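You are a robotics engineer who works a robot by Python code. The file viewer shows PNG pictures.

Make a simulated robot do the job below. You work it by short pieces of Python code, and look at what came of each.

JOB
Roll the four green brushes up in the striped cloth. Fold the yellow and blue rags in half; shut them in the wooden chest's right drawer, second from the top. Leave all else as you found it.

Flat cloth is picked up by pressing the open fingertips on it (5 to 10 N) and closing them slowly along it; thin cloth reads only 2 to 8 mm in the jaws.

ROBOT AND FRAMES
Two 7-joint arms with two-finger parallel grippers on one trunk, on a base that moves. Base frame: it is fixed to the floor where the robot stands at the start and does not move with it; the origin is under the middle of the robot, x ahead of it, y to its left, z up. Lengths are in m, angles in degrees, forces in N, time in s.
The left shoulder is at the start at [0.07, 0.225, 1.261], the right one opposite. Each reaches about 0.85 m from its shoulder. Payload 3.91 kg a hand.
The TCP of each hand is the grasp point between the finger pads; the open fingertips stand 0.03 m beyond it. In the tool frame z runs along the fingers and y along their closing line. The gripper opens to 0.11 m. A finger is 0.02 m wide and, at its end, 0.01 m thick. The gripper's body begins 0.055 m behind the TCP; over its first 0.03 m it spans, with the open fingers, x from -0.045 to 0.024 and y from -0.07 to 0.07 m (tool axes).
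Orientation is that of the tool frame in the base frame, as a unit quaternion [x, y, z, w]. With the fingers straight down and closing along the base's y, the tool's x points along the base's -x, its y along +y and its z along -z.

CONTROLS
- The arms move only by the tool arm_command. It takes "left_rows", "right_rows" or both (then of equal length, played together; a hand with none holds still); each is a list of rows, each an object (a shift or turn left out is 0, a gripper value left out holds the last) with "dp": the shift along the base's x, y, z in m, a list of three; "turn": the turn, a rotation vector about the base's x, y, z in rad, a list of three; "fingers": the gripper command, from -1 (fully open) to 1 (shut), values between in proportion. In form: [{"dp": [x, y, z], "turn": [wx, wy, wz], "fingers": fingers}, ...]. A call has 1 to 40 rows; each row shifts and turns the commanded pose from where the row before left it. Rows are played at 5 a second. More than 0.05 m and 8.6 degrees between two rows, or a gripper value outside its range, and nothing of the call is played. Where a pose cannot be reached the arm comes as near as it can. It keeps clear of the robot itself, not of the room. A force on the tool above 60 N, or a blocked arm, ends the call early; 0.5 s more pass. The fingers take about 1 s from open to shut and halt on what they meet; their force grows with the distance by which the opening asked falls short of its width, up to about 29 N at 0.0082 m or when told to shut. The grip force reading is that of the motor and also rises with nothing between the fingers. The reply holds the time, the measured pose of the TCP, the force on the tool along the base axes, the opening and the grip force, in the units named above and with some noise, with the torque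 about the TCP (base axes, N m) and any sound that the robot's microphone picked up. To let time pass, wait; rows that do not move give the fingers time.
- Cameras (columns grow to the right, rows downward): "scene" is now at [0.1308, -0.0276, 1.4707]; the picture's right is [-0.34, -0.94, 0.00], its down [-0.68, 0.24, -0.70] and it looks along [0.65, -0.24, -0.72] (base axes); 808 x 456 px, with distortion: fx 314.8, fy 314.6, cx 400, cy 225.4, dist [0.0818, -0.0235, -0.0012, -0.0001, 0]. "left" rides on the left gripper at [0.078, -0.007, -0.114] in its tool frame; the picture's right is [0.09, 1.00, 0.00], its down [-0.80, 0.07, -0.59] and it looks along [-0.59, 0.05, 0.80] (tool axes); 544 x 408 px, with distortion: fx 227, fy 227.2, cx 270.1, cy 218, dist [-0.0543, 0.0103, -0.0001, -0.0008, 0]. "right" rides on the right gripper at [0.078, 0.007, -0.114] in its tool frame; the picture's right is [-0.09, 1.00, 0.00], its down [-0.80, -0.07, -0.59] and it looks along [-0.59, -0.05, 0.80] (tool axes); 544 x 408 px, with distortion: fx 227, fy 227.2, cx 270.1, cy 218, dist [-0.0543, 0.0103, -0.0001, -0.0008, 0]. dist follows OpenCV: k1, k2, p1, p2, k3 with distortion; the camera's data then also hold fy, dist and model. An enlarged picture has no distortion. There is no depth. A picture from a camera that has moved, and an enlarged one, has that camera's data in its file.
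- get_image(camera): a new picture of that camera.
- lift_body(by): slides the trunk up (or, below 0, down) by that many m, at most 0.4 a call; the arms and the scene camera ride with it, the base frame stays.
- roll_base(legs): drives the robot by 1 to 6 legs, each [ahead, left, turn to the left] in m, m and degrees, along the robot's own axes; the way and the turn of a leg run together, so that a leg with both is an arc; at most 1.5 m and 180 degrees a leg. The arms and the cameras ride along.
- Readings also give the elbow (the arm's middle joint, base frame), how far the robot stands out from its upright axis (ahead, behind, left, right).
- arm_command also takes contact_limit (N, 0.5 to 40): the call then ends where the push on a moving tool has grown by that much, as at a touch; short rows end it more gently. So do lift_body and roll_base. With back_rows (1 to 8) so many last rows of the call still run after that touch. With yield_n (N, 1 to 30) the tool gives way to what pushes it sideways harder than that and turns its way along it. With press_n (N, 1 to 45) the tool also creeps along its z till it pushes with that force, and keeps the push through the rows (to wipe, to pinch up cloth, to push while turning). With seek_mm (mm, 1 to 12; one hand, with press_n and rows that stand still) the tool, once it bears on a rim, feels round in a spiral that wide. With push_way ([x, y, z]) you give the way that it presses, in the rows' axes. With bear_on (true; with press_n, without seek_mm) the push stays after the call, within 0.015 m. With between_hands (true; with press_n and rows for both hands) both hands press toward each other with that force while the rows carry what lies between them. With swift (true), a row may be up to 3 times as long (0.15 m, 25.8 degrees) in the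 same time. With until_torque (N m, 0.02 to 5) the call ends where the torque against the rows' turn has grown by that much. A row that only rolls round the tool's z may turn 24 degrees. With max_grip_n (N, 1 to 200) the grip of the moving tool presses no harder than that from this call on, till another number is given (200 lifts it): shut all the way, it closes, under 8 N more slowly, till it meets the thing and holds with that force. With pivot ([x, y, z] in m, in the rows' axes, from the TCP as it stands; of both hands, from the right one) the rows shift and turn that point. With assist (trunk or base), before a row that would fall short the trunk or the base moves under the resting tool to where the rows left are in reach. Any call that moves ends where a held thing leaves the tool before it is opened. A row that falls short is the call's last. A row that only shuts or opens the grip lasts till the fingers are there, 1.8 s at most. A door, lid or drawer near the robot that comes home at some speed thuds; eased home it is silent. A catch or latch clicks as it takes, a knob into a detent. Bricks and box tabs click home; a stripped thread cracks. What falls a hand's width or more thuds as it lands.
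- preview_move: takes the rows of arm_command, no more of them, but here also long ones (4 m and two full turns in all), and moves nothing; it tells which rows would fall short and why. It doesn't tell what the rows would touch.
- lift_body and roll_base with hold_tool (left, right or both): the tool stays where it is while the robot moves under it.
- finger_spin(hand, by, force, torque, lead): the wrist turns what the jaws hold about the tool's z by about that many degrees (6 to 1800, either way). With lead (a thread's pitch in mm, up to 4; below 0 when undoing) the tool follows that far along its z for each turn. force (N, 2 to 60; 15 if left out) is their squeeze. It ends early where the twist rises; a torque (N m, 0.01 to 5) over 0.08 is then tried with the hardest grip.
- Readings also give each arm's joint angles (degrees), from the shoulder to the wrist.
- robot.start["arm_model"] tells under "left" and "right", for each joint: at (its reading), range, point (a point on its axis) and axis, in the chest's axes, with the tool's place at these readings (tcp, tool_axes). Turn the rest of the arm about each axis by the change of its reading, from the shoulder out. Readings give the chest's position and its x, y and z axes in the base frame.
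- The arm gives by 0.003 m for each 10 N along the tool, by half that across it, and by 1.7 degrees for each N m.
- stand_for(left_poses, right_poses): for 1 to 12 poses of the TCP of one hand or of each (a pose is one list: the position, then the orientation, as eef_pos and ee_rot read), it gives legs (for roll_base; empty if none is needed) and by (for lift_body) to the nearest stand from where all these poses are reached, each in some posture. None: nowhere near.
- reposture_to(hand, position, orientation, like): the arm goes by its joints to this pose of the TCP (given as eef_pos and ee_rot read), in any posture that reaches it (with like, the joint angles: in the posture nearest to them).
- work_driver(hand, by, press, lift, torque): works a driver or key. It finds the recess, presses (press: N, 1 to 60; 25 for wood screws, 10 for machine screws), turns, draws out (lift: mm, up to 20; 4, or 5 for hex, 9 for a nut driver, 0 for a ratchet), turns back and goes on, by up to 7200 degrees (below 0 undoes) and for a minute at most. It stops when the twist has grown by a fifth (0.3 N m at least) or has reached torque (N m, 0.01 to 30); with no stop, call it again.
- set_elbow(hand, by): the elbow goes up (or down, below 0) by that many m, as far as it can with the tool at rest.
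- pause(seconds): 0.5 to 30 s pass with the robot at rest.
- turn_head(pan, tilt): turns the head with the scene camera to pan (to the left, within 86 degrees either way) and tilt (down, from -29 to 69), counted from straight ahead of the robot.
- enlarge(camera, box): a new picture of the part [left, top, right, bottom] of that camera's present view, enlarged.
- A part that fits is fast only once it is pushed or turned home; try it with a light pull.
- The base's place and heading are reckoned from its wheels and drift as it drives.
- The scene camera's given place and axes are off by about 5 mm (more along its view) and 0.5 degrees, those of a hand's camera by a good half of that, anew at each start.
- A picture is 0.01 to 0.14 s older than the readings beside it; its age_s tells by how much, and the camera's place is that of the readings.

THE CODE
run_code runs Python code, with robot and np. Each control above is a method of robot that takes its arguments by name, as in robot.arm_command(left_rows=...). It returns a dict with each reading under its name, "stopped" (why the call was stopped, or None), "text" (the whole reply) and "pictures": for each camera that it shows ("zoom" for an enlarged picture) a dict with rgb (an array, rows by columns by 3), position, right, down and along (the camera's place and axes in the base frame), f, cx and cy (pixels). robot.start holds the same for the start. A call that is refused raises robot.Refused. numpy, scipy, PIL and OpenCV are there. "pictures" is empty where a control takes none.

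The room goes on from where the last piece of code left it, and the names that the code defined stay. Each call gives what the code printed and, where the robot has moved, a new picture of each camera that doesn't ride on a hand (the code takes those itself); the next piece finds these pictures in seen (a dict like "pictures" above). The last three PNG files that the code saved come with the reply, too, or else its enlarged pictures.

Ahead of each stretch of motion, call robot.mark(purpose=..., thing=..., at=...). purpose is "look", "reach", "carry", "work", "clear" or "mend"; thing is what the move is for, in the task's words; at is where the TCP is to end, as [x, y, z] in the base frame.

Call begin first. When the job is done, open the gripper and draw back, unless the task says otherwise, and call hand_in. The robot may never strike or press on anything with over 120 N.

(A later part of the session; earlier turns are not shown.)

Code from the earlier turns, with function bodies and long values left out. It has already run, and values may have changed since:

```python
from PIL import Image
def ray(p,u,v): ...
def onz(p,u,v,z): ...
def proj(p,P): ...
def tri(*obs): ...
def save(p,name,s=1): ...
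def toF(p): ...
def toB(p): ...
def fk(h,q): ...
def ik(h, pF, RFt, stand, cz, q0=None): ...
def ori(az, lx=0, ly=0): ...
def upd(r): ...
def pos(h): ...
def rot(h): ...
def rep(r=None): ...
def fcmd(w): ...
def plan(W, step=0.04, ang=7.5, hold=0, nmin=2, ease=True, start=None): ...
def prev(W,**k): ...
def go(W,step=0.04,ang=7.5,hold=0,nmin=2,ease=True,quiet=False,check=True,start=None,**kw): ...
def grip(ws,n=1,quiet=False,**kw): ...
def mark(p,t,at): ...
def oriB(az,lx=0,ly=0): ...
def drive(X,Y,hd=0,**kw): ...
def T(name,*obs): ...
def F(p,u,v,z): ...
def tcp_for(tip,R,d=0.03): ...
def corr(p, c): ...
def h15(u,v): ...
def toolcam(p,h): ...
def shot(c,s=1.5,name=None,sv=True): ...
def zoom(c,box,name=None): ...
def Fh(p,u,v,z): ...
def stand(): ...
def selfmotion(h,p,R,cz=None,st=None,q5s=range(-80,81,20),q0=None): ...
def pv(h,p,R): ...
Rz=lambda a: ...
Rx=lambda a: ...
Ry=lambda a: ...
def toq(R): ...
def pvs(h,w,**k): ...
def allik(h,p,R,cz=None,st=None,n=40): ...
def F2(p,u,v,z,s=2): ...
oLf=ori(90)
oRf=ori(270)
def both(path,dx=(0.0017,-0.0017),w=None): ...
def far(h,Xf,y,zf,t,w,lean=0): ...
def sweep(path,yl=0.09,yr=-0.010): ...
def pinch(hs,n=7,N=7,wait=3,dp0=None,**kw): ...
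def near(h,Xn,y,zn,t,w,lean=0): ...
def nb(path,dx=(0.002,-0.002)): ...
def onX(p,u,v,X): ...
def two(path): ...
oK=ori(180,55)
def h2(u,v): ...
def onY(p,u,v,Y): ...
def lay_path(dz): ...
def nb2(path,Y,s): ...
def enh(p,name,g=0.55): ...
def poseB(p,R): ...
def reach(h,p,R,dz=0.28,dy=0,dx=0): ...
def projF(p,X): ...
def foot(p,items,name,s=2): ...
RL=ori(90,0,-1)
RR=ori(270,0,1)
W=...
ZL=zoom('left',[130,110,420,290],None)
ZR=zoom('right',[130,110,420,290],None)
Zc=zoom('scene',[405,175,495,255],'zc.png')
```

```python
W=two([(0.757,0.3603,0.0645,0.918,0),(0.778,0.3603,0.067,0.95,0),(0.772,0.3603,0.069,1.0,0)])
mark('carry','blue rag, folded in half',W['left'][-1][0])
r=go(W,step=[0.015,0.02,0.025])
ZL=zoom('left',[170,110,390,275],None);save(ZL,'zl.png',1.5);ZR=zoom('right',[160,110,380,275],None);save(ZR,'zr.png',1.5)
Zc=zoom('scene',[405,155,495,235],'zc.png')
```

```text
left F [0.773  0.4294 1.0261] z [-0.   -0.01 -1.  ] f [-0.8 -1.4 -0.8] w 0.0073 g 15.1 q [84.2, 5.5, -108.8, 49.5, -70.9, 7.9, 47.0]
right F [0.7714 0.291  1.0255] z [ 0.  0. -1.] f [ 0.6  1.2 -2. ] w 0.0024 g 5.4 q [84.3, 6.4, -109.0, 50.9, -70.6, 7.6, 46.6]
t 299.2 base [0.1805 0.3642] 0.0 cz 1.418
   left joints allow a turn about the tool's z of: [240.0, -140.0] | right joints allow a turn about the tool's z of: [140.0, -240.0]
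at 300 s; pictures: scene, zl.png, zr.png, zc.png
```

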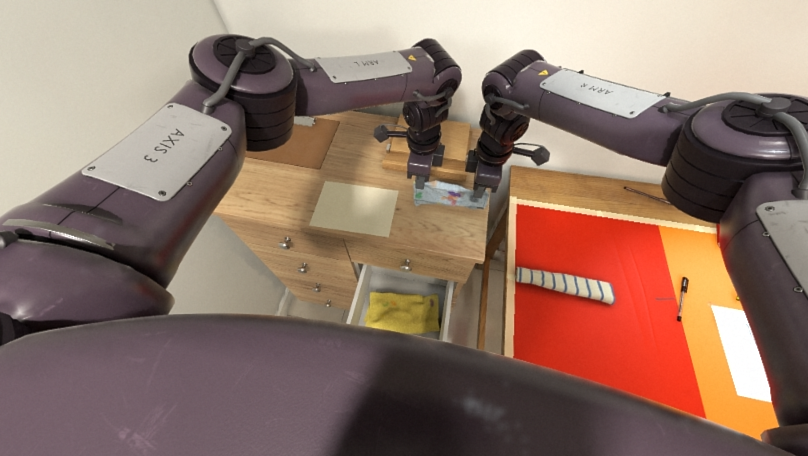

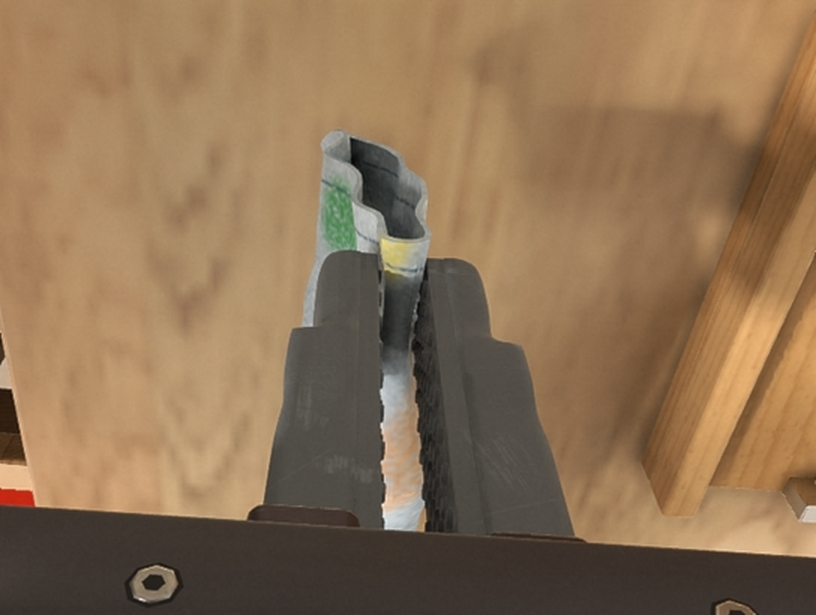

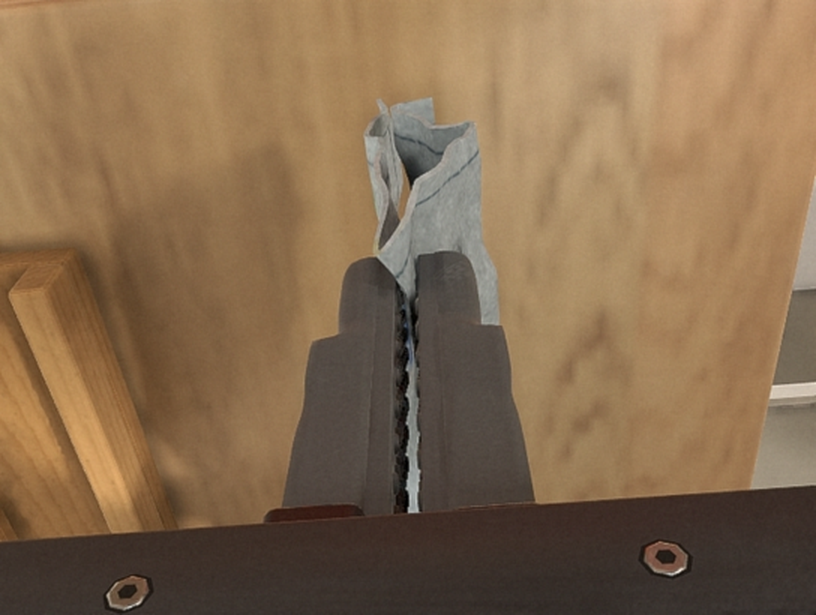

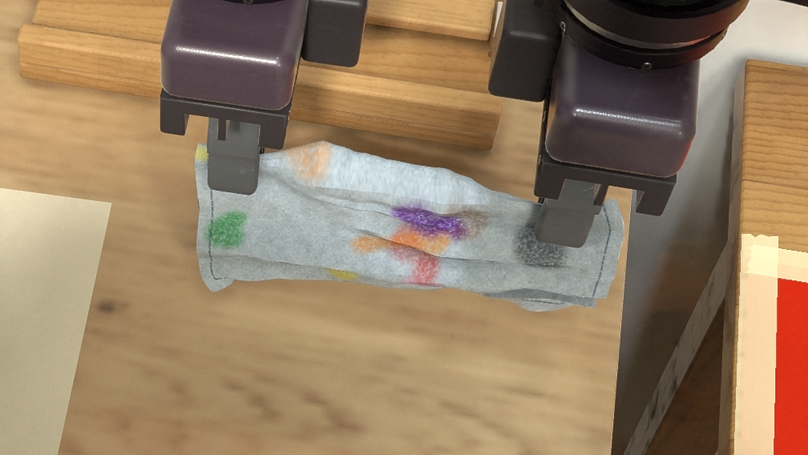

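```python
mark('carry','blue rag, to the drawer',[0.545,0.507,0.98])
r=drive(0.096,0.4375)
sB=0.0693
Yn=(pos('left')[1]+pos('right')[1])/2;print(Yn)
W=two([(0.61,(Yn+0.4375)/2,sB,0.992,6),(0.55,0.4375,sB,0.955,15)])
r=go(W,step=0.035)
S=shot('scene',2);PL=shot('left',2,'l.png');PR=shot('right',2,'r.png')
```

```text
left F [0.6854 0.5048 1.0265] z [ 0.   -0.01 -1.  ] f [ 0.2 -2.2 -0.1] w 0.0073 g 15.7 q [84.1, 5.6, -108.7, 49.8, -70.9, 7.9, 47.0]
right F [0.6848 0.3658 1.0259] z [ 0.  0. -1.] f [-0.   0.4 -1.1] w 0.0024 g 5.1 q [84.2, 6.3, -109.1, 50.7, -70.6, 7.6, 46.4]
t 301.9 base [0.097  0.4388] -0.2 cz 1.4181
0.43526577295265556
left F [0.543  0.505  0.9841] z [ 0.25 -0.   -0.97] f [-0.4 -1.5  0.6] w 0.0073 g 15.5 q [79.4, 24.6, -111.2, 99.5, -61.3, -27.8, 72.3]
right F [0.5425 0.367  0.9835] z [ 0.25 -0.   -0.97] f [ 0.6  2.  -1.7] w 0.0024 g 5.9 q [79.2, 24.4, -111.1, 99.4, -61.6, -28.2, 72.1]
t 304.2 base [0.0973 0.4386] -0.2 cz 1.4178
   left joints allow a turn about the tool's z of: [260.0, -110.0] | right joints allow a turn about the tool's z of: [120.0, -260.0]
at 304 s; pictures: scene, scene.png, l.png, r.png
```

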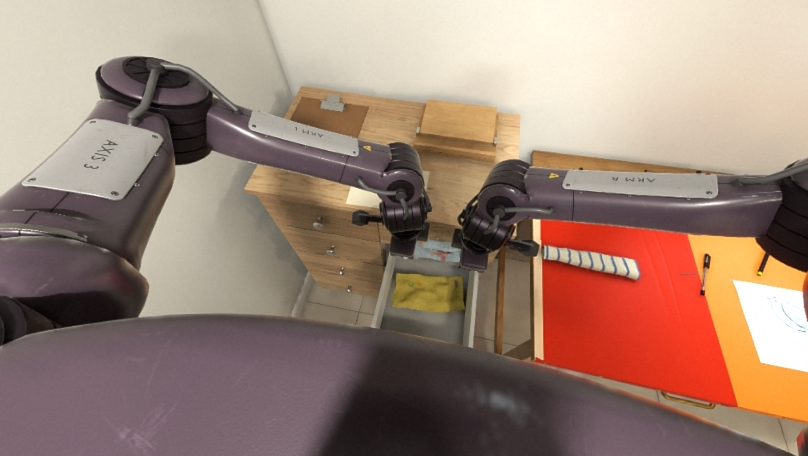

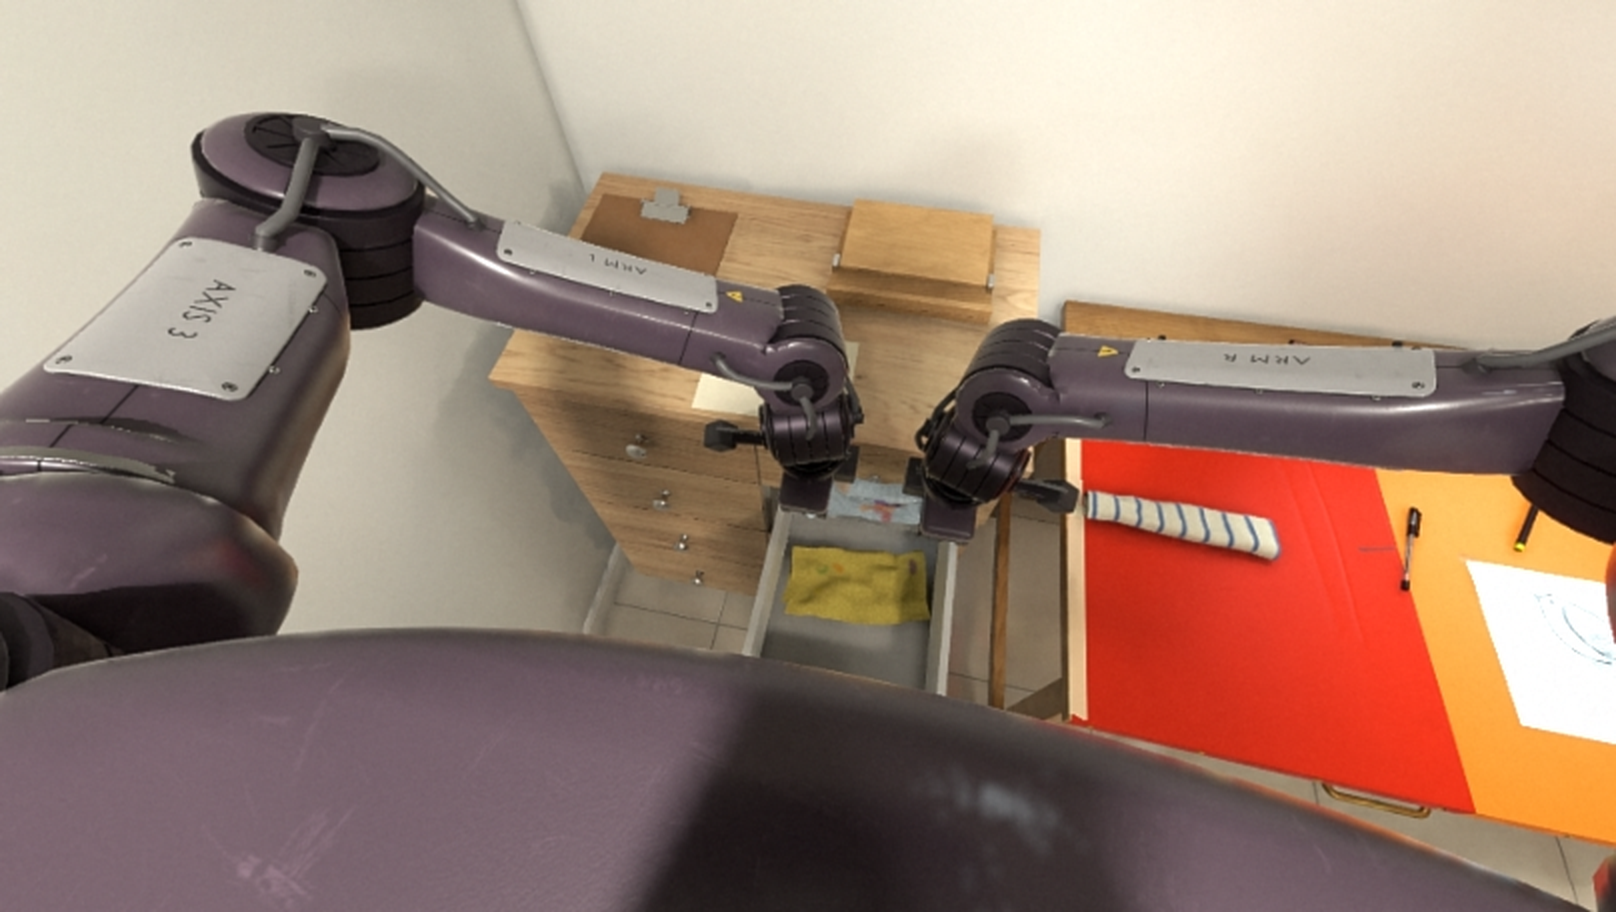

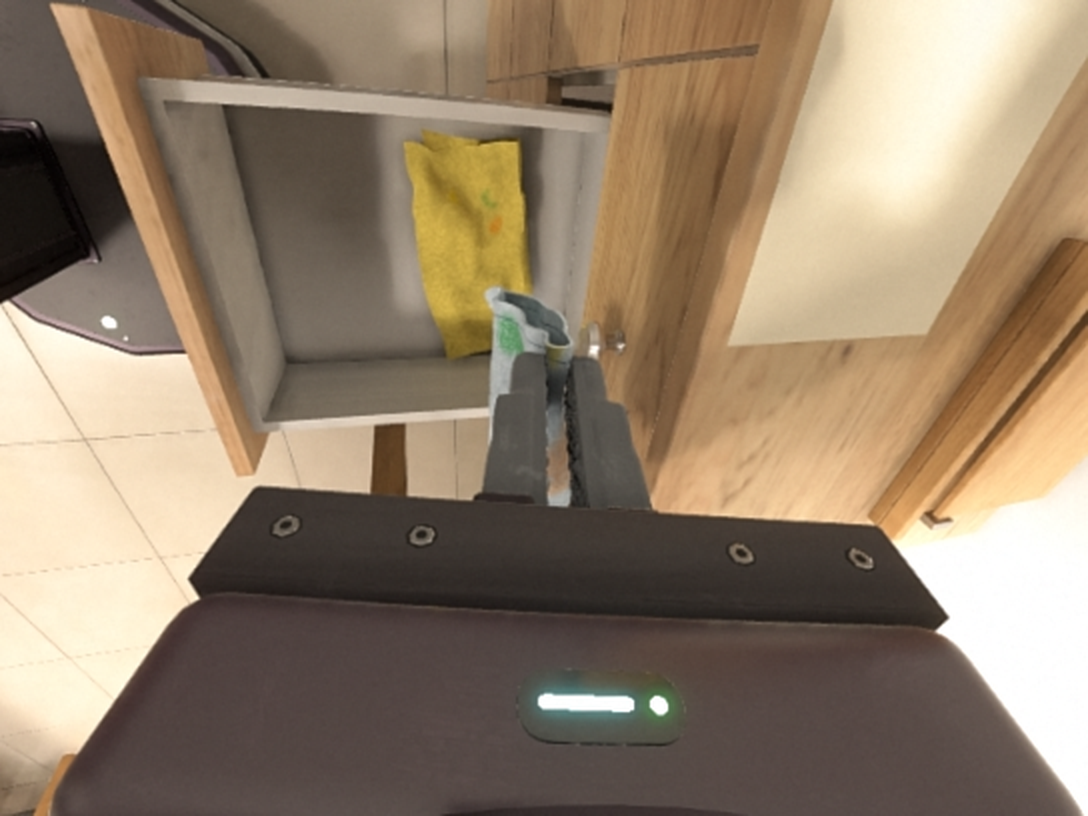

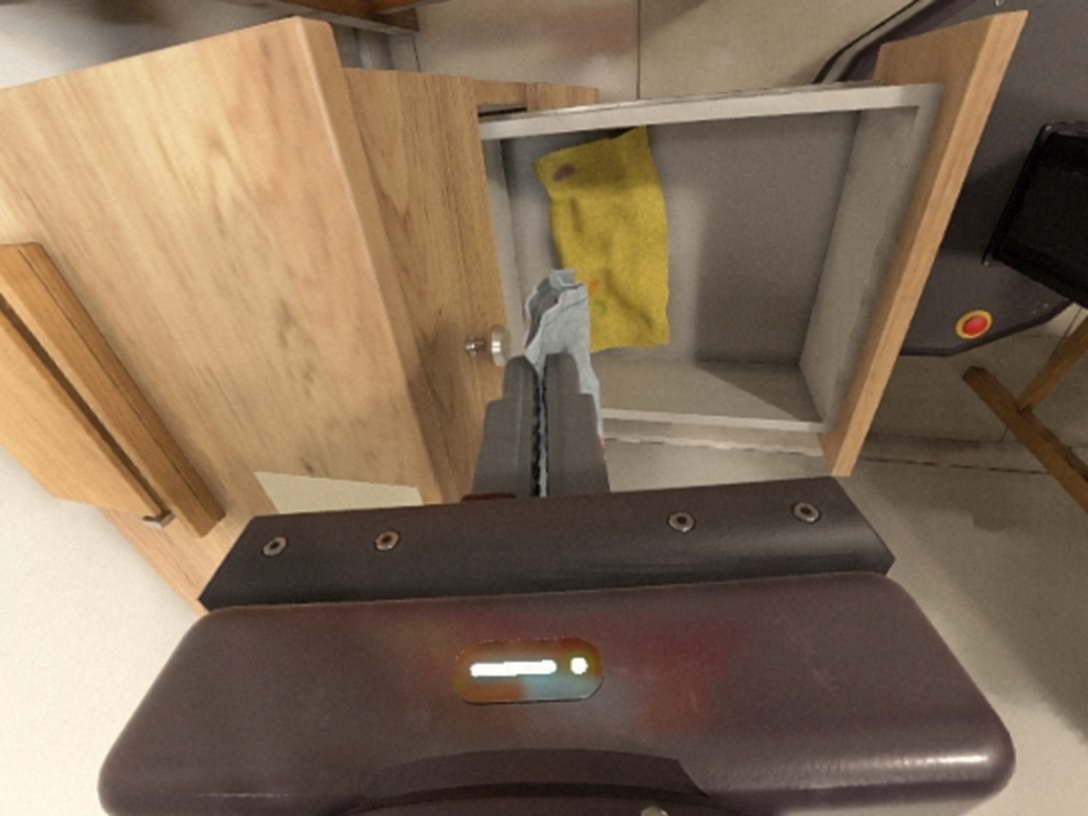

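```python
T('inner top front-left',(PL,*h2(163,101)),(PR,*h2(822,427)))
T('inner top front-right',(PL,*h2(264,423)),(PR,*h2(918,106)))
T('floor front-right',(PL,*h2(287,363)),(PR,*h2(860,111)))
T('panel top outer right',(PL,*h2(236,475)),(PR,*h2(1027,11)))
T('panel top inner right',(PL,*h2(254,474)),(PR,*h2(995,14)))
T('panel top outer left',(PL,*h2(54,6)),(PR,*h2(851,475)))
T('panel top inner left',(PL,*h2(87,7)),(PR,*h2(833,474)))
T('knob',(PL,*h2(593,342)),(PR,*h2(499,346)))
T('yellow NL',(PL,*h2(405,143)),(PR,*h2(668,343)))
T('yellow NR',(PL,*h2(447,358)),(PR,*h2(646,127)))
print(F2(PR,799,365,0.54))
ZL=zoom('left',[220,130,310,200],None);save(ZL,'zl.png',1.5);ZR=zoom('right',[235,120,325,200],None);save(ZR,'zr.png',1.5)
Zc=zoom('scene',[400,225,475,275],'zc.png')
```

```text
inner top front-left [0.3526 0.567  0.6795] [0.0011, 0.0011]
inner top front-right [0.3513 0.3038 0.6731] [0.0007, 0.0007]
floor front-right [0.354  0.3093 0.5578] [0.0008, 0.0008]
panel top outer right [0.3204 0.2615 0.699 ] [0.0006, 0.0006]
panel top inner right [0.3364 0.261  0.6994] [0.0011, 0.0011]
panel top outer left [0.3206 0.608  0.7004] [0.0018, 0.0018]
panel top inner left [0.3363 0.6094 0.6996] [0.0015, 0.0015]
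knob [0.6357 0.4368 0.7876] [0.0009, 0.0009]
yellow NL [0.5073 0.5413 0.5532] [0.0003, 0.0003]
yellow NR [0.5413 0.3094 0.5609] [0.0008, 0.0008]
[0.3471 0.5719 0.54  ]
at 304 s; pictures: zl.png, zr.png, zc.png
```

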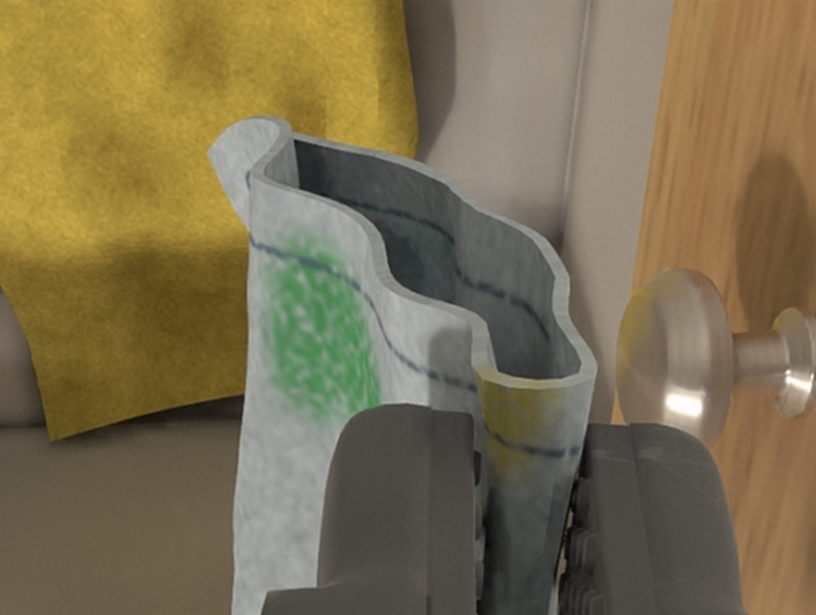

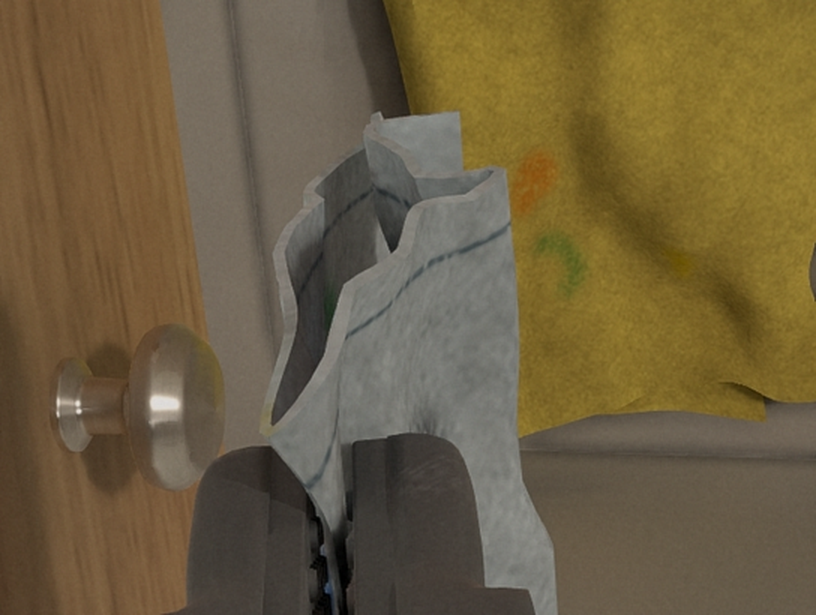

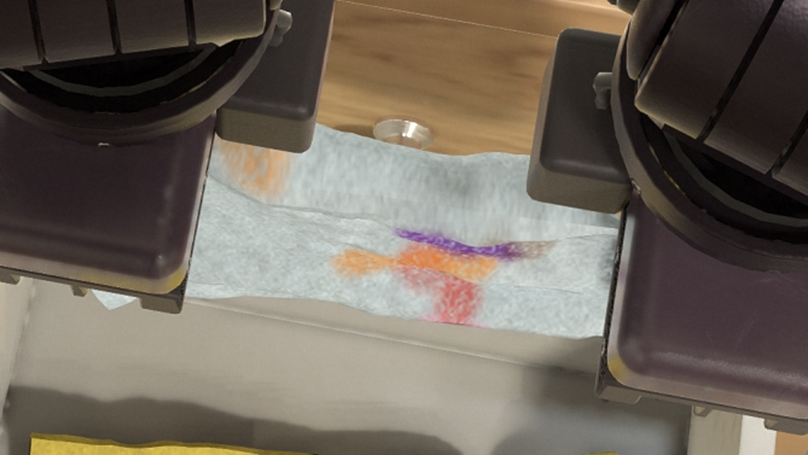

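```python
mark('carry','blue rag, into the drawer',[0.445,0.506,0.595])
r=upd(robot.lift_body(by=-0.27));rep(r)
assert not r['stopped']
Yd=0.4365
W=two([(0.556,Yd,sB,0.65,18),(0.548,Yd,sB,0.622,20),(0.515,Yd,sB,0.602,18),(0.48,Yd,sB,0.585,12),(0.452,Yd,sB,0.572,5)])
r=go(W,step=[0.025,0.02,0.02,0.02,0.018])
Zc=zoom('scene',[385,225,495,315],'zc.png');PL=shot('left',2,'l.png');PR=shot('right',2,'r.png')
```

```text
left F [0.5427 0.5052 0.7149] z [ 0.26 -0.   -0.97] f [-0.5 -0.8 -0.1] w 0.0073 g 15.3 q [79.3, 24.6, -111.1, 99.5, -61.3, -28.3, 72.2]
right F [0.5428 0.3671 0.7149] z [ 0.25 -0.   -0.97] f [-1.3  0.9 -1.8] w 0.0024 g 6.0 q [79.0, 24.5, -110.7, 99.2, -61.8, -28.2, 71.8]
t 308.5 base [0.0973 0.4386] -0.2 cz 1.1484
left F [0.4502 0.5063 0.6013] z [ 0.09  0.   -1.  ] f [ 0.8 -0.6  0.5] w 0.0073 g 15.7 q [65.0, 21.2, -116.8, 92.1, -52.4, -29.4, 68.1]
right F [0.4503 0.3677 0.6007] z [ 0.09  0.01 -1.  ] f [-1.   0.2 -2.3] w 0.0024 g 5.5 q [65.6, 21.1, -117.9, 92.3, -51.1, -29.0, 67.7]
t 311.7 base [0.0973 0.4386] -0.2 cz 1.1487
   left joints allow a turn about the tool's z of: [260.0, -290.0] | right joints allow a turn about the tool's z of: [290.0, -260.0]
at 312 s; pictures: scene, zc.png, l.png, r.png
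```

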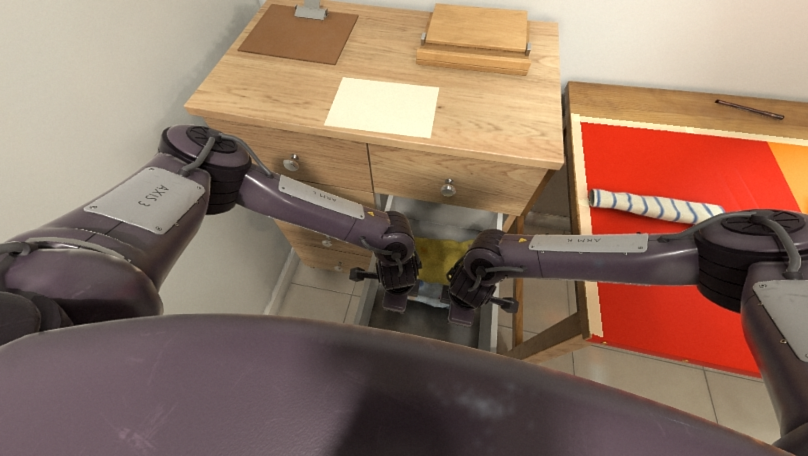

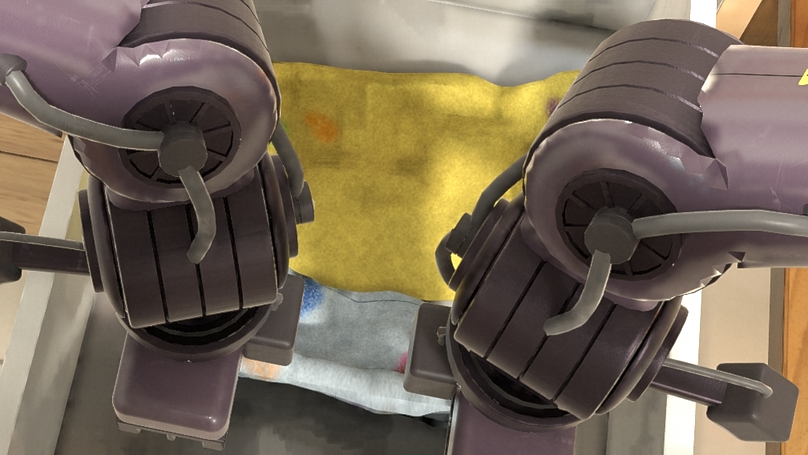

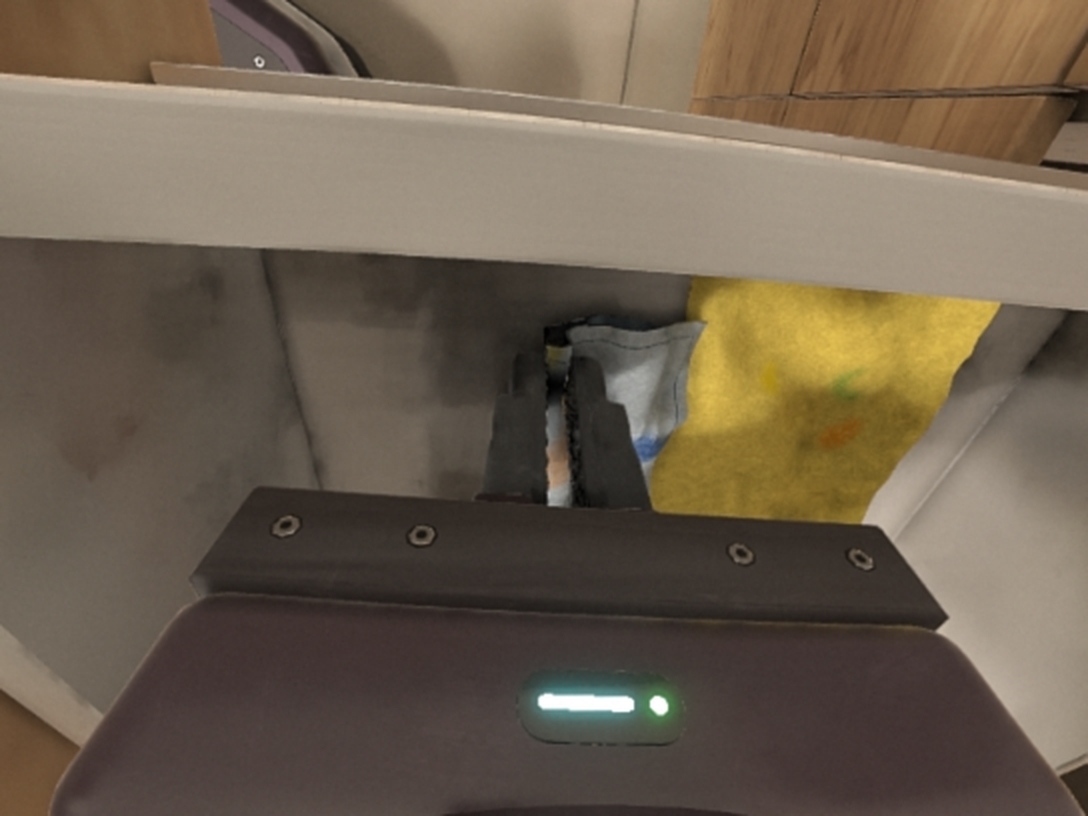

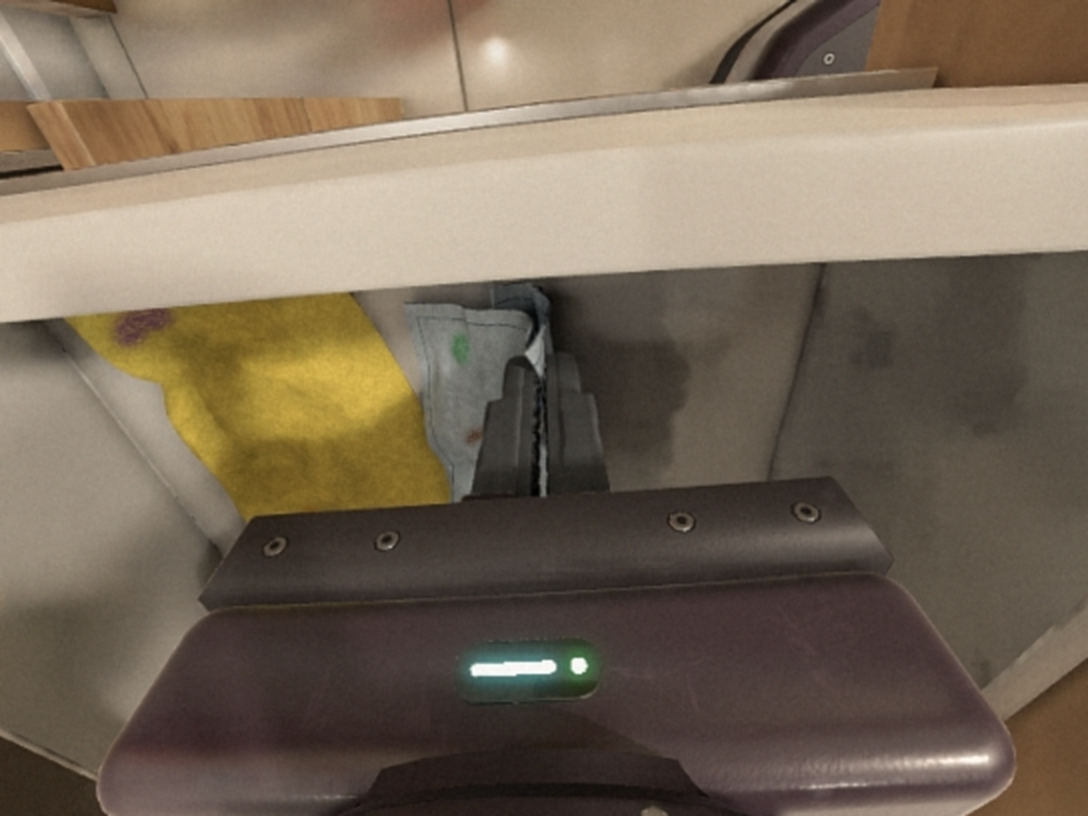

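```python
def enh2(p,name,s=2,g=0.6):
    im=np.array(p['rgb']).astype(float)/255;im=np.clip(im/np.percentile(im,97),0,1)**g
    I=Image.fromarray((im*255).astype(np.uint8));I.resize((int(I.width*s),int(I.height*s)),Image.LANCZOS).save(name)
ZL=zoom('left',[250,135,370,225],None);enh2(ZL,'zl.png');ZR=zoom('right',[185,125,305,215],None);enh2(ZR,'zr.png')
print('FL',F2(PL,706,322,0.555),'FR',F2(PR,405,303,0.555),'NR',F2(PR,494,284,0.545),F2(PR,535,284,0.55))
```

```text
FL [0.5099 0.5238 0.555 ] FR [0.5034 0.3423 0.555 ] NR [0.4708 0.3409 0.545 ] [0.4544 0.3404 0.55  ]
at 312 s; pictures: zl.png, zr.png
```

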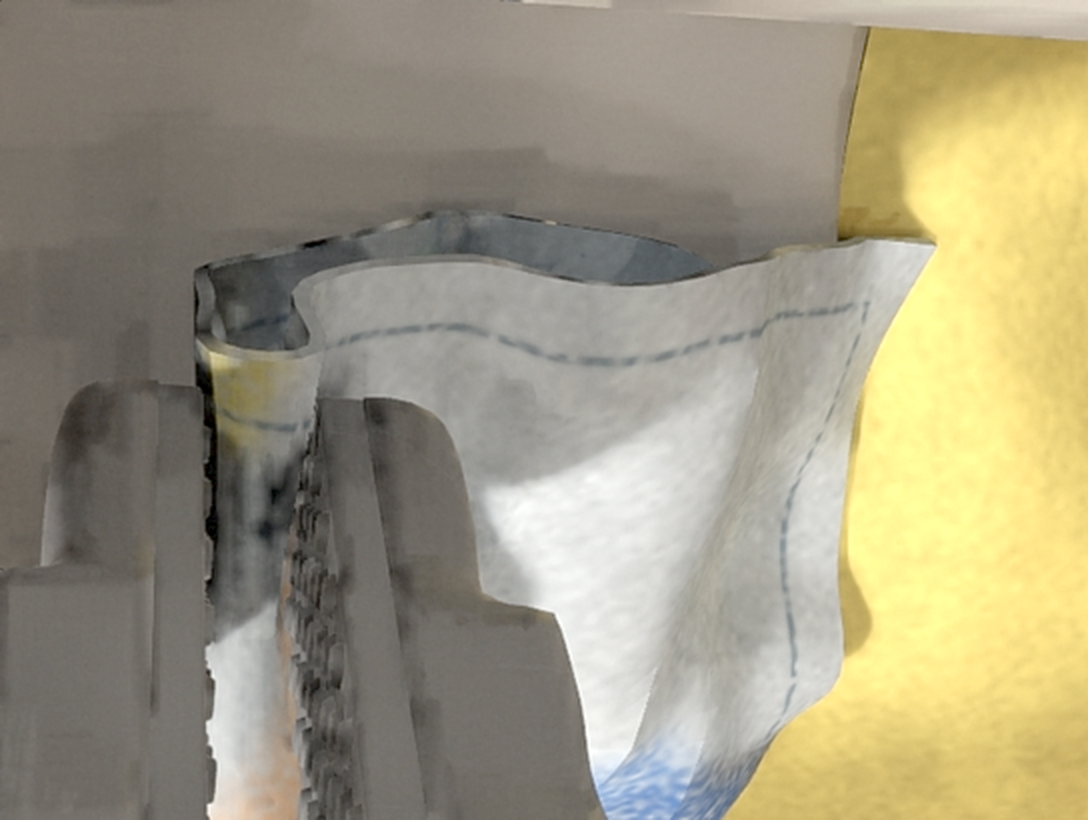

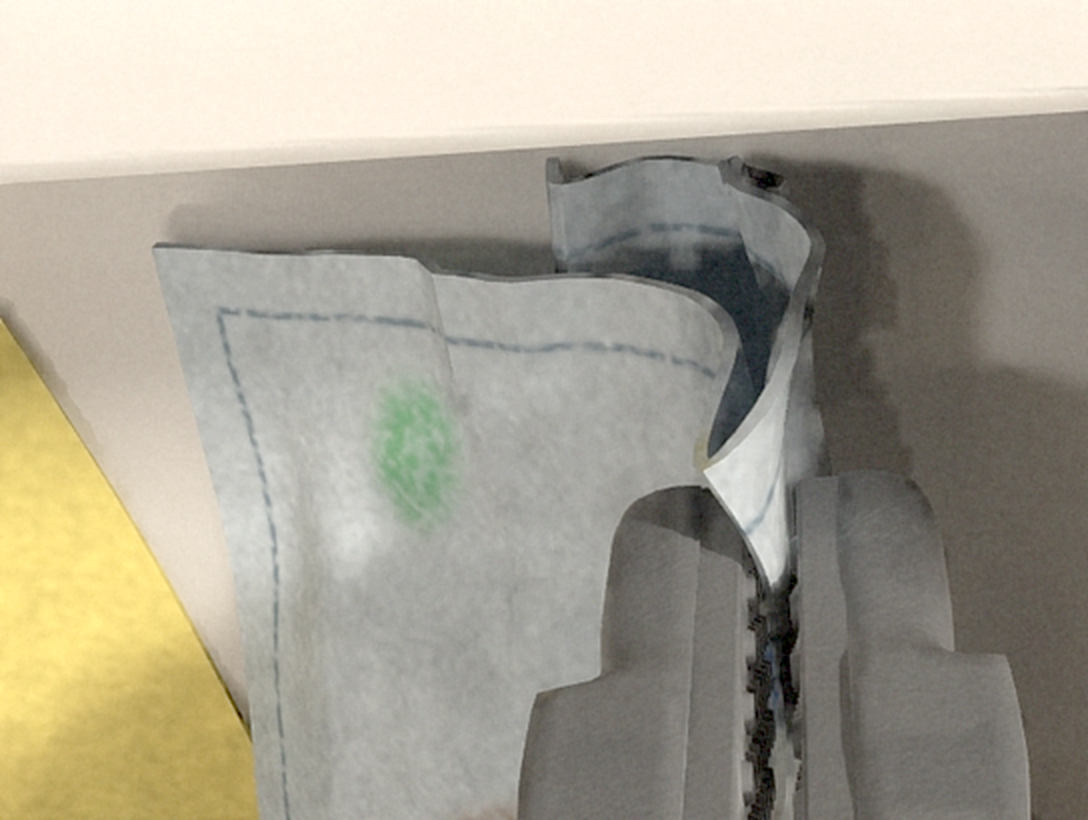

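```python
W=two([(0.437,Yd,sB-0.0005,0.561,2)])
mark('carry','blue rag, into the drawer',W['left'][-1][0])
r=go(W,step=0.009,contact_limit=8)
if not r['stopped']:
    W={'left':[far('left',0.437,Yd+sB,0.562,-3,0.022),far('left',0.434,Yd+sB,0.563,-9,0.036)],
       'right':[far('right',0.436,Yd-sB,0.562,-3,0.022),far('right',0.434,Yd-sB,0.563,-9,0.036)]}
    mark('clear','blue rag',W['left'][-1][0])
    r=go(W,step=0.006,ang=3,hold=1)
ZL=zoom('left',[230,135,390,255],None);enh2(ZL,'zl.png');ZR=zoom('right',[165,125,325,245],None);enh2(ZR,'zr.png')
Zc=zoom('scene',[385,245,495,335],'zc.png')
```

```text
left F [0.4359 0.5061 0.5907] z [ 0.03 -0.   -1.  ] f [ 1.1  0.1 -0.8] w 0.0073 g 15.5 q [64.2, 20.6, -117.9, 91.0, -51.7, -26.6, 67.9]
right F [0.4356 0.3679 0.591 ] z [ 0.04 -0.   -1.  ] f [ 1.8 -0.6 -3.3] w 0.0024 g 5.4 q [64.1, 20.3, -117.6, 90.8, -52.3, -26.6, 67.7]
t 312.9 base [0.0973 0.4386] -0.2 cz 1.148
   left joints allow a turn about the tool's z of: [260.0, -290.0] | right joints allow a turn about the tool's z of: [290.0, -260.0]
left F [0.4214 0.5053 0.5953] z [-0.16  0.   -0.99] f [ 1.  -0.2 -0.1] w 0.0364 g 0.1 q [63.8, 19.2, -114.7, 86.5, -58.7, -14.6, 67.2]
right F [0.4212 0.3664 0.5953] z [-0.16  0.   -0.99] f [ 0.  -0.8 -1.5] w 0.0357 g 0.1 q [63.7, 19.6, -114.7, 86.7, -58.4, -14.7, 66.3]
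t 314.7 base [0.0973 0.4386] -0.2 cz 1.148
   left joints allow a turn about the tool's z of: [260.0, -120.0] | right joints allow a turn about the tool's z of: [120.0, -260.0]
at 315 s; pictures: scene, zl.png, zr.png, zc.png
```

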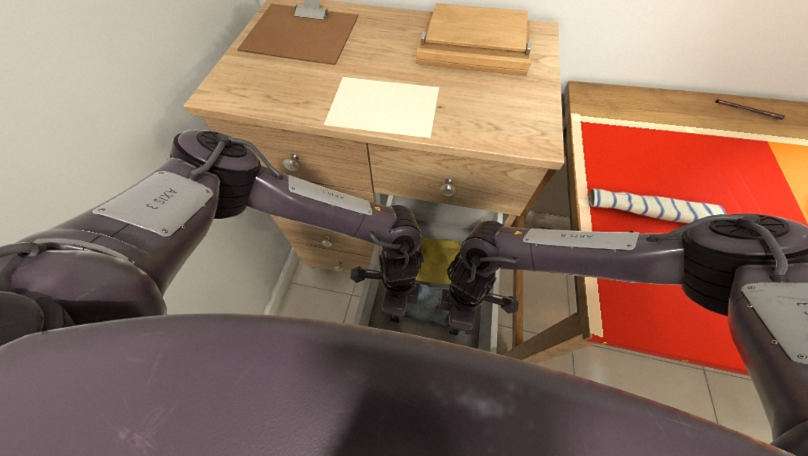

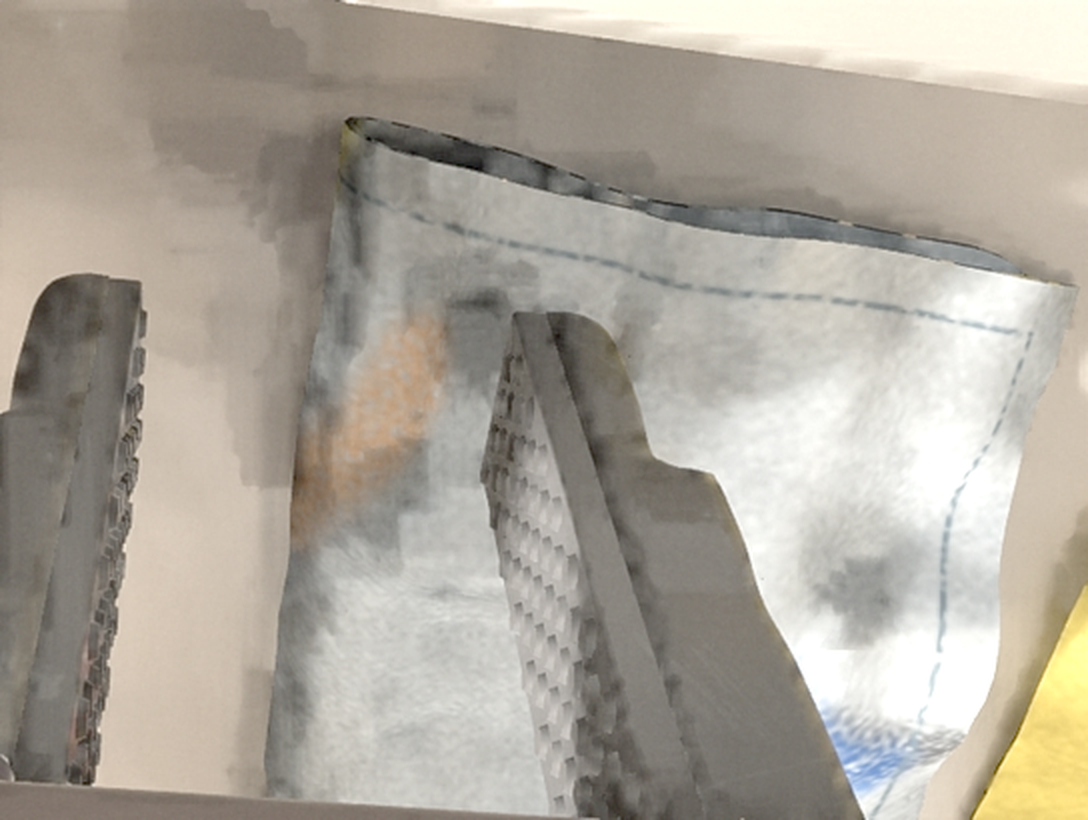

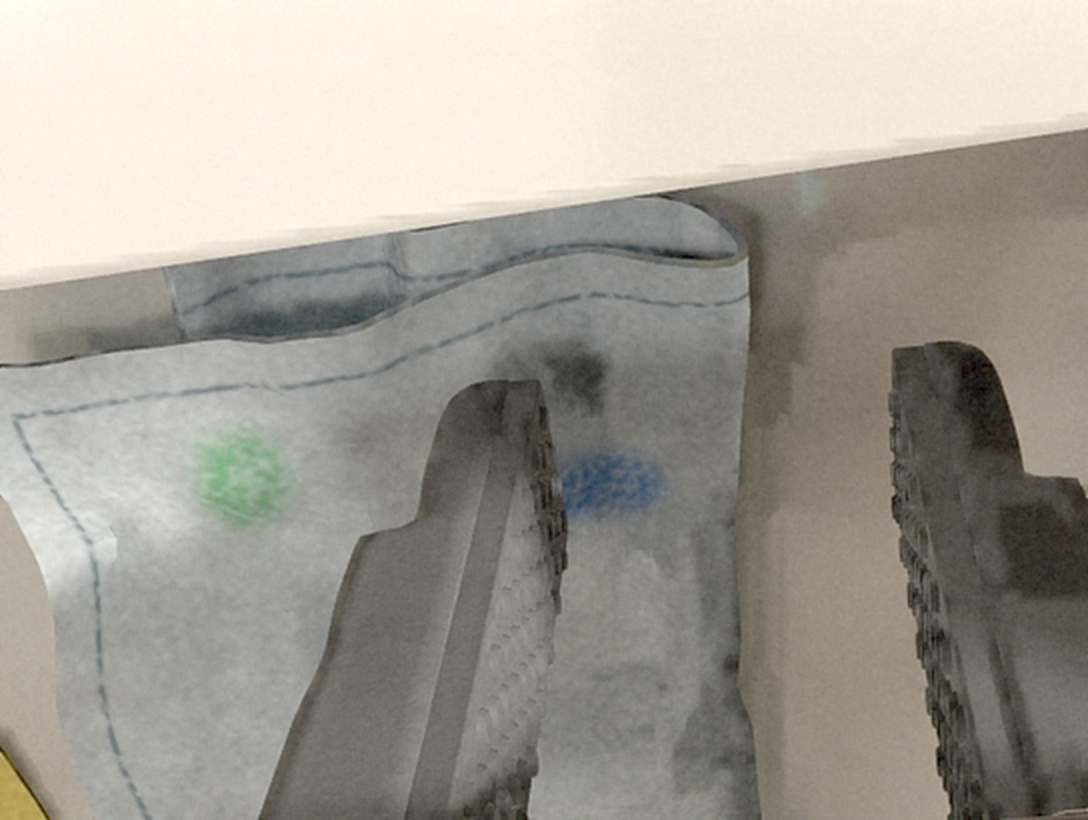

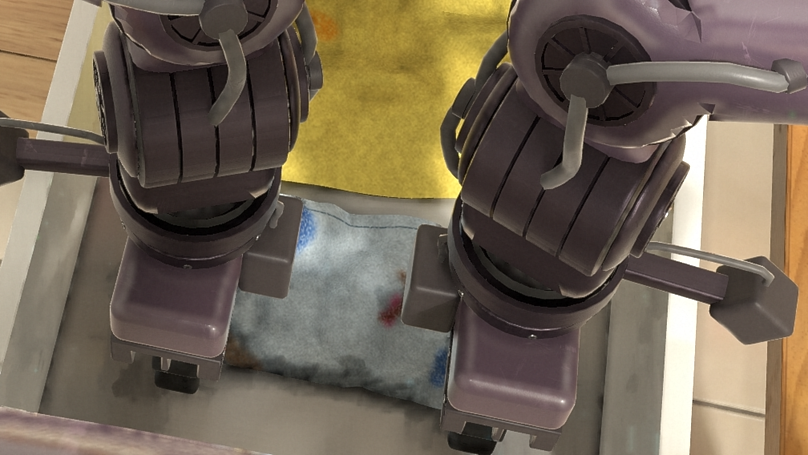

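```python
print('foldL',F2(ZL,347,120,0.548),'FL',F2(ZL,1076,287,0.55),'NL~',F2(ZL,1020,273,0.546))
print('foldR',F2(ZR,747,255,0.548),'NR',F2(ZR,166,268,0.546))
W=two([(0.422,Yd,sB+0.001,0.61,-5,0.036),(0.42,Yd,0.085,0.70,0,0.036),(0.41,Yd,0.105,0.745,0,0.036)])
prev(W,step=[0.025,0.04,0.04])
# preview of the way to the knob for either hand
for h,Rk in (('left',ori(180,35)),('right',ori(180,35)),('left',ori(180,55)),('right',ori(180,55)),('left',ori(0,35)),('right',ori(0,35))):
    print(h,reach(h,[0.275,0.4355,0.612],Rk,dz=0)[1][:200])
print(np.round(oK,2))
```

```text
foldL [0.4147 0.526  0.548 ] FL [0.4917 0.5208 0.55  ] NL~ [0.4874 0.5198 0.546 ]
foldR [0.4092 0.3537 0.548 ] NR [0.4723 0.3457 0.546 ]
7 rows: every row is in reach
left every row is in reach
right every row is in reach
left left hand would fall short: row 1 (row 1: the arm would meet the robot's body; short by 0.02 m and 13.0 degrees; another posture of the arm reaches the last pose; with assist the robot looks for a pla
right right hand would fall short: row 1 (row 1: the arm would meet the robot's body; short by 0.02 m and 13.0 degrees; another posture of the arm reaches the last pose; with assist the robot looks for a pl
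left every row is in reach
right every row is in reach
[[-0.57  0.    0.82]
 [ 0.    1.    0.  ]
 [-0.82  0.   -0.57]]
at 315 s; pictures: scene
```

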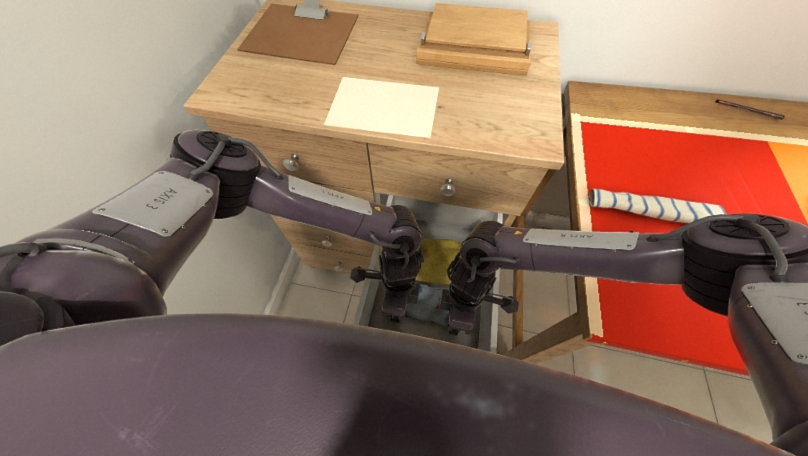

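```python
Rp=ori(180,38)
def tp(tip,R,w=None): return (tcp_for(tip,R),R,w)
R1=Ry(4)@oLf
W={'left':[tp([0.421,0.5065,0.615],R1),tp([0.415,0.512,0.725],ori(92,0)),tp([0.365,0.515,0.75],ori(125,12),0.015),tp([0.30,0.50,0.735],ori(165,28),0.0),tp([0.292,0.492,0.66],Rp,0.0),tp([0.302,0.49,0.635],Rp,0.0)],
   'right':[tp([0.421,0.366,0.615],Ry(4)@oRf),tp([0.42,0.355,0.73],ori(270,0)),tp([0.41,0.28,0.80],ori(265,5)),tp([0.39,0.21,0.84],ori(255,10)),tp([0.375,0.18,0.85],ori(250,12)),tp([0.37,0.175,0.85],ori(250,12))]}
print(pvs('right',W['right']))
ok=prev(W,step=[0.025,0.04,0.04,0.04,0.035,0.02],ang=8)
print(reach('left',tcp_for([0.66,0.49,0.635],Rp),Rp,dz=0)[1][:200])
```

```text
would fall short: row 9, 10, 11 (row 9: joint 4, 5 at its end (1 is at the shoulder); short by 0.028 m and 4.0 degrees; the last pose is in reach with the trunk moved by 0.1 m; with assist the robot looks for 
20 rows: left hand would fall short: row 12, 13, 14, 15, 16, 17 (row 12: joint 5, 7 at its end (1 is at the shoulder); short by 0.005 m and 3.0 degrees; another posture of the arm reaches the last pose; with assist the robot looks for a place from which the rows are in reach)
right hand would fall short: row 14, 15, 16, 17, 18, 19 (row 14: joint 4, 5 at its end (1 is at the shoulder); short by 0.013 m and 2.0 degrees; the last pose is in reach with the trunk moved by 0.1 m; with assist the robot looks for a place from which the rows are in reach)
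every row is in reach
at 315 s; pictures: scene
```

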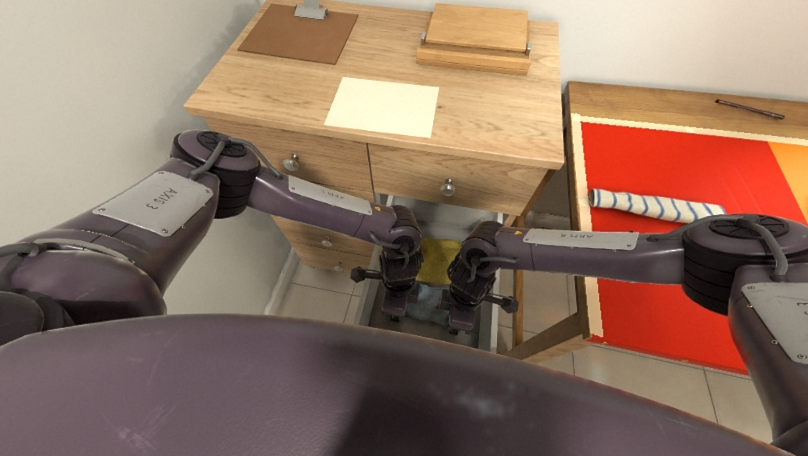

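```python
def mk(dz,az,t):
    Rp=ori(az,t);sh=np.array([0,0,dz])
    L=[([0.415,0.512,0.725],ori(92,-2),0.03),([0.365,0.515,0.745],ori(90+(az-90)*0.4,t*0.25),0.012),([0.30,0.505,0.725],ori(90+(az-90)*0.8,t*0.6),0.0),([0.292,0.497,0.665],Rp,0.0),([0.302,0.495,0.64],Rp,0.0)]
    Rr=[([0.42,0.355,0.73],ori(270,-2),None),([0.425,0.29,0.785],ori(268,4),None),([0.43,0.23,0.82],ori(265,8),None),([0.43,0.20,0.83],ori(262,10),None),([0.43,0.195,0.83],ori(262,10),None)]
    return {'left':[tp(np.array(p)-sh,R,w) for p,R,w in L],'right':[tp(np.array(p)-sh,R,w) for p,R,w in Rr]},Rp,sh
for dz,az,t in ((0.12,180,35),(0.12,150,35),(0.14,180,32),(0.10,180,32)):
    W,Rp,sh=mk(dz,az,t);print(dz,az,t);prev(W,step=[0.03,0.04,0.04,0.035,0.02],ang=8)
    print('  end',reach('left',tcp_for([0.665,0.495,0.64],ori(az,42)),ori(az,42),dz=dz)[1][:160])
```

```text
0.12 180 35
16 rows: every row is in reach
  end every row is in reach
0.12 150 35
13 rows: every row is in reach
  end every row is in reach
0.14 180 32
16 rows: every row is in reach
  end every row is in reach
0.1 180 32
17 rows: every row is in reach
  end every row is in reach
at 315 s; pictures: scene
```

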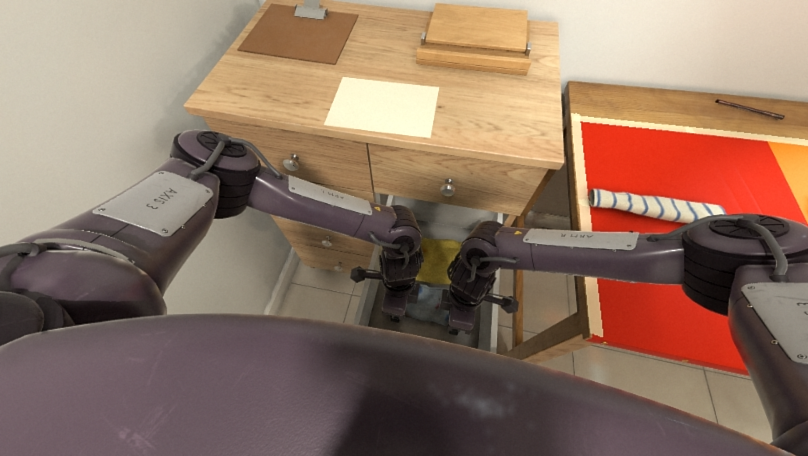

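```python
mark('clear','blue rag',pos('left')+[0,0,0.12])
r=upd(robot.lift_body(by=0.12));rep(r)
PL=shot('left',2,sv=False);PR=shot('right',2,sv=False)
ZL=zoom('left',[200,80,440,260],None);enh2(ZL,'zl.png');ZR=zoom('right',[115,80,355,260],None);enh2(ZR,'zr.png')
```

```text
left F [0.4214 0.5053 0.7151] z [-0.16  0.   -0.99] f [0.5 0.4 0.1] w 0.0364 g 0.0 q [64.1, 19.0, -115.3, 86.6, -58.3, -14.4, 67.5]
right F [0.4216 0.3665 0.7148] z [-0.16  0.   -0.99] f [ 2.6 -1.7 -2.2] w 0.0357 g 0.0 q [64.2, 19.3, -115.4, 86.7, -58.0, -14.2, 66.7]
t 316.7 base [0.0973 0.4386] -0.2 cz 1.268
at 317 s; pictures: scene, zl.png, zr.png
```

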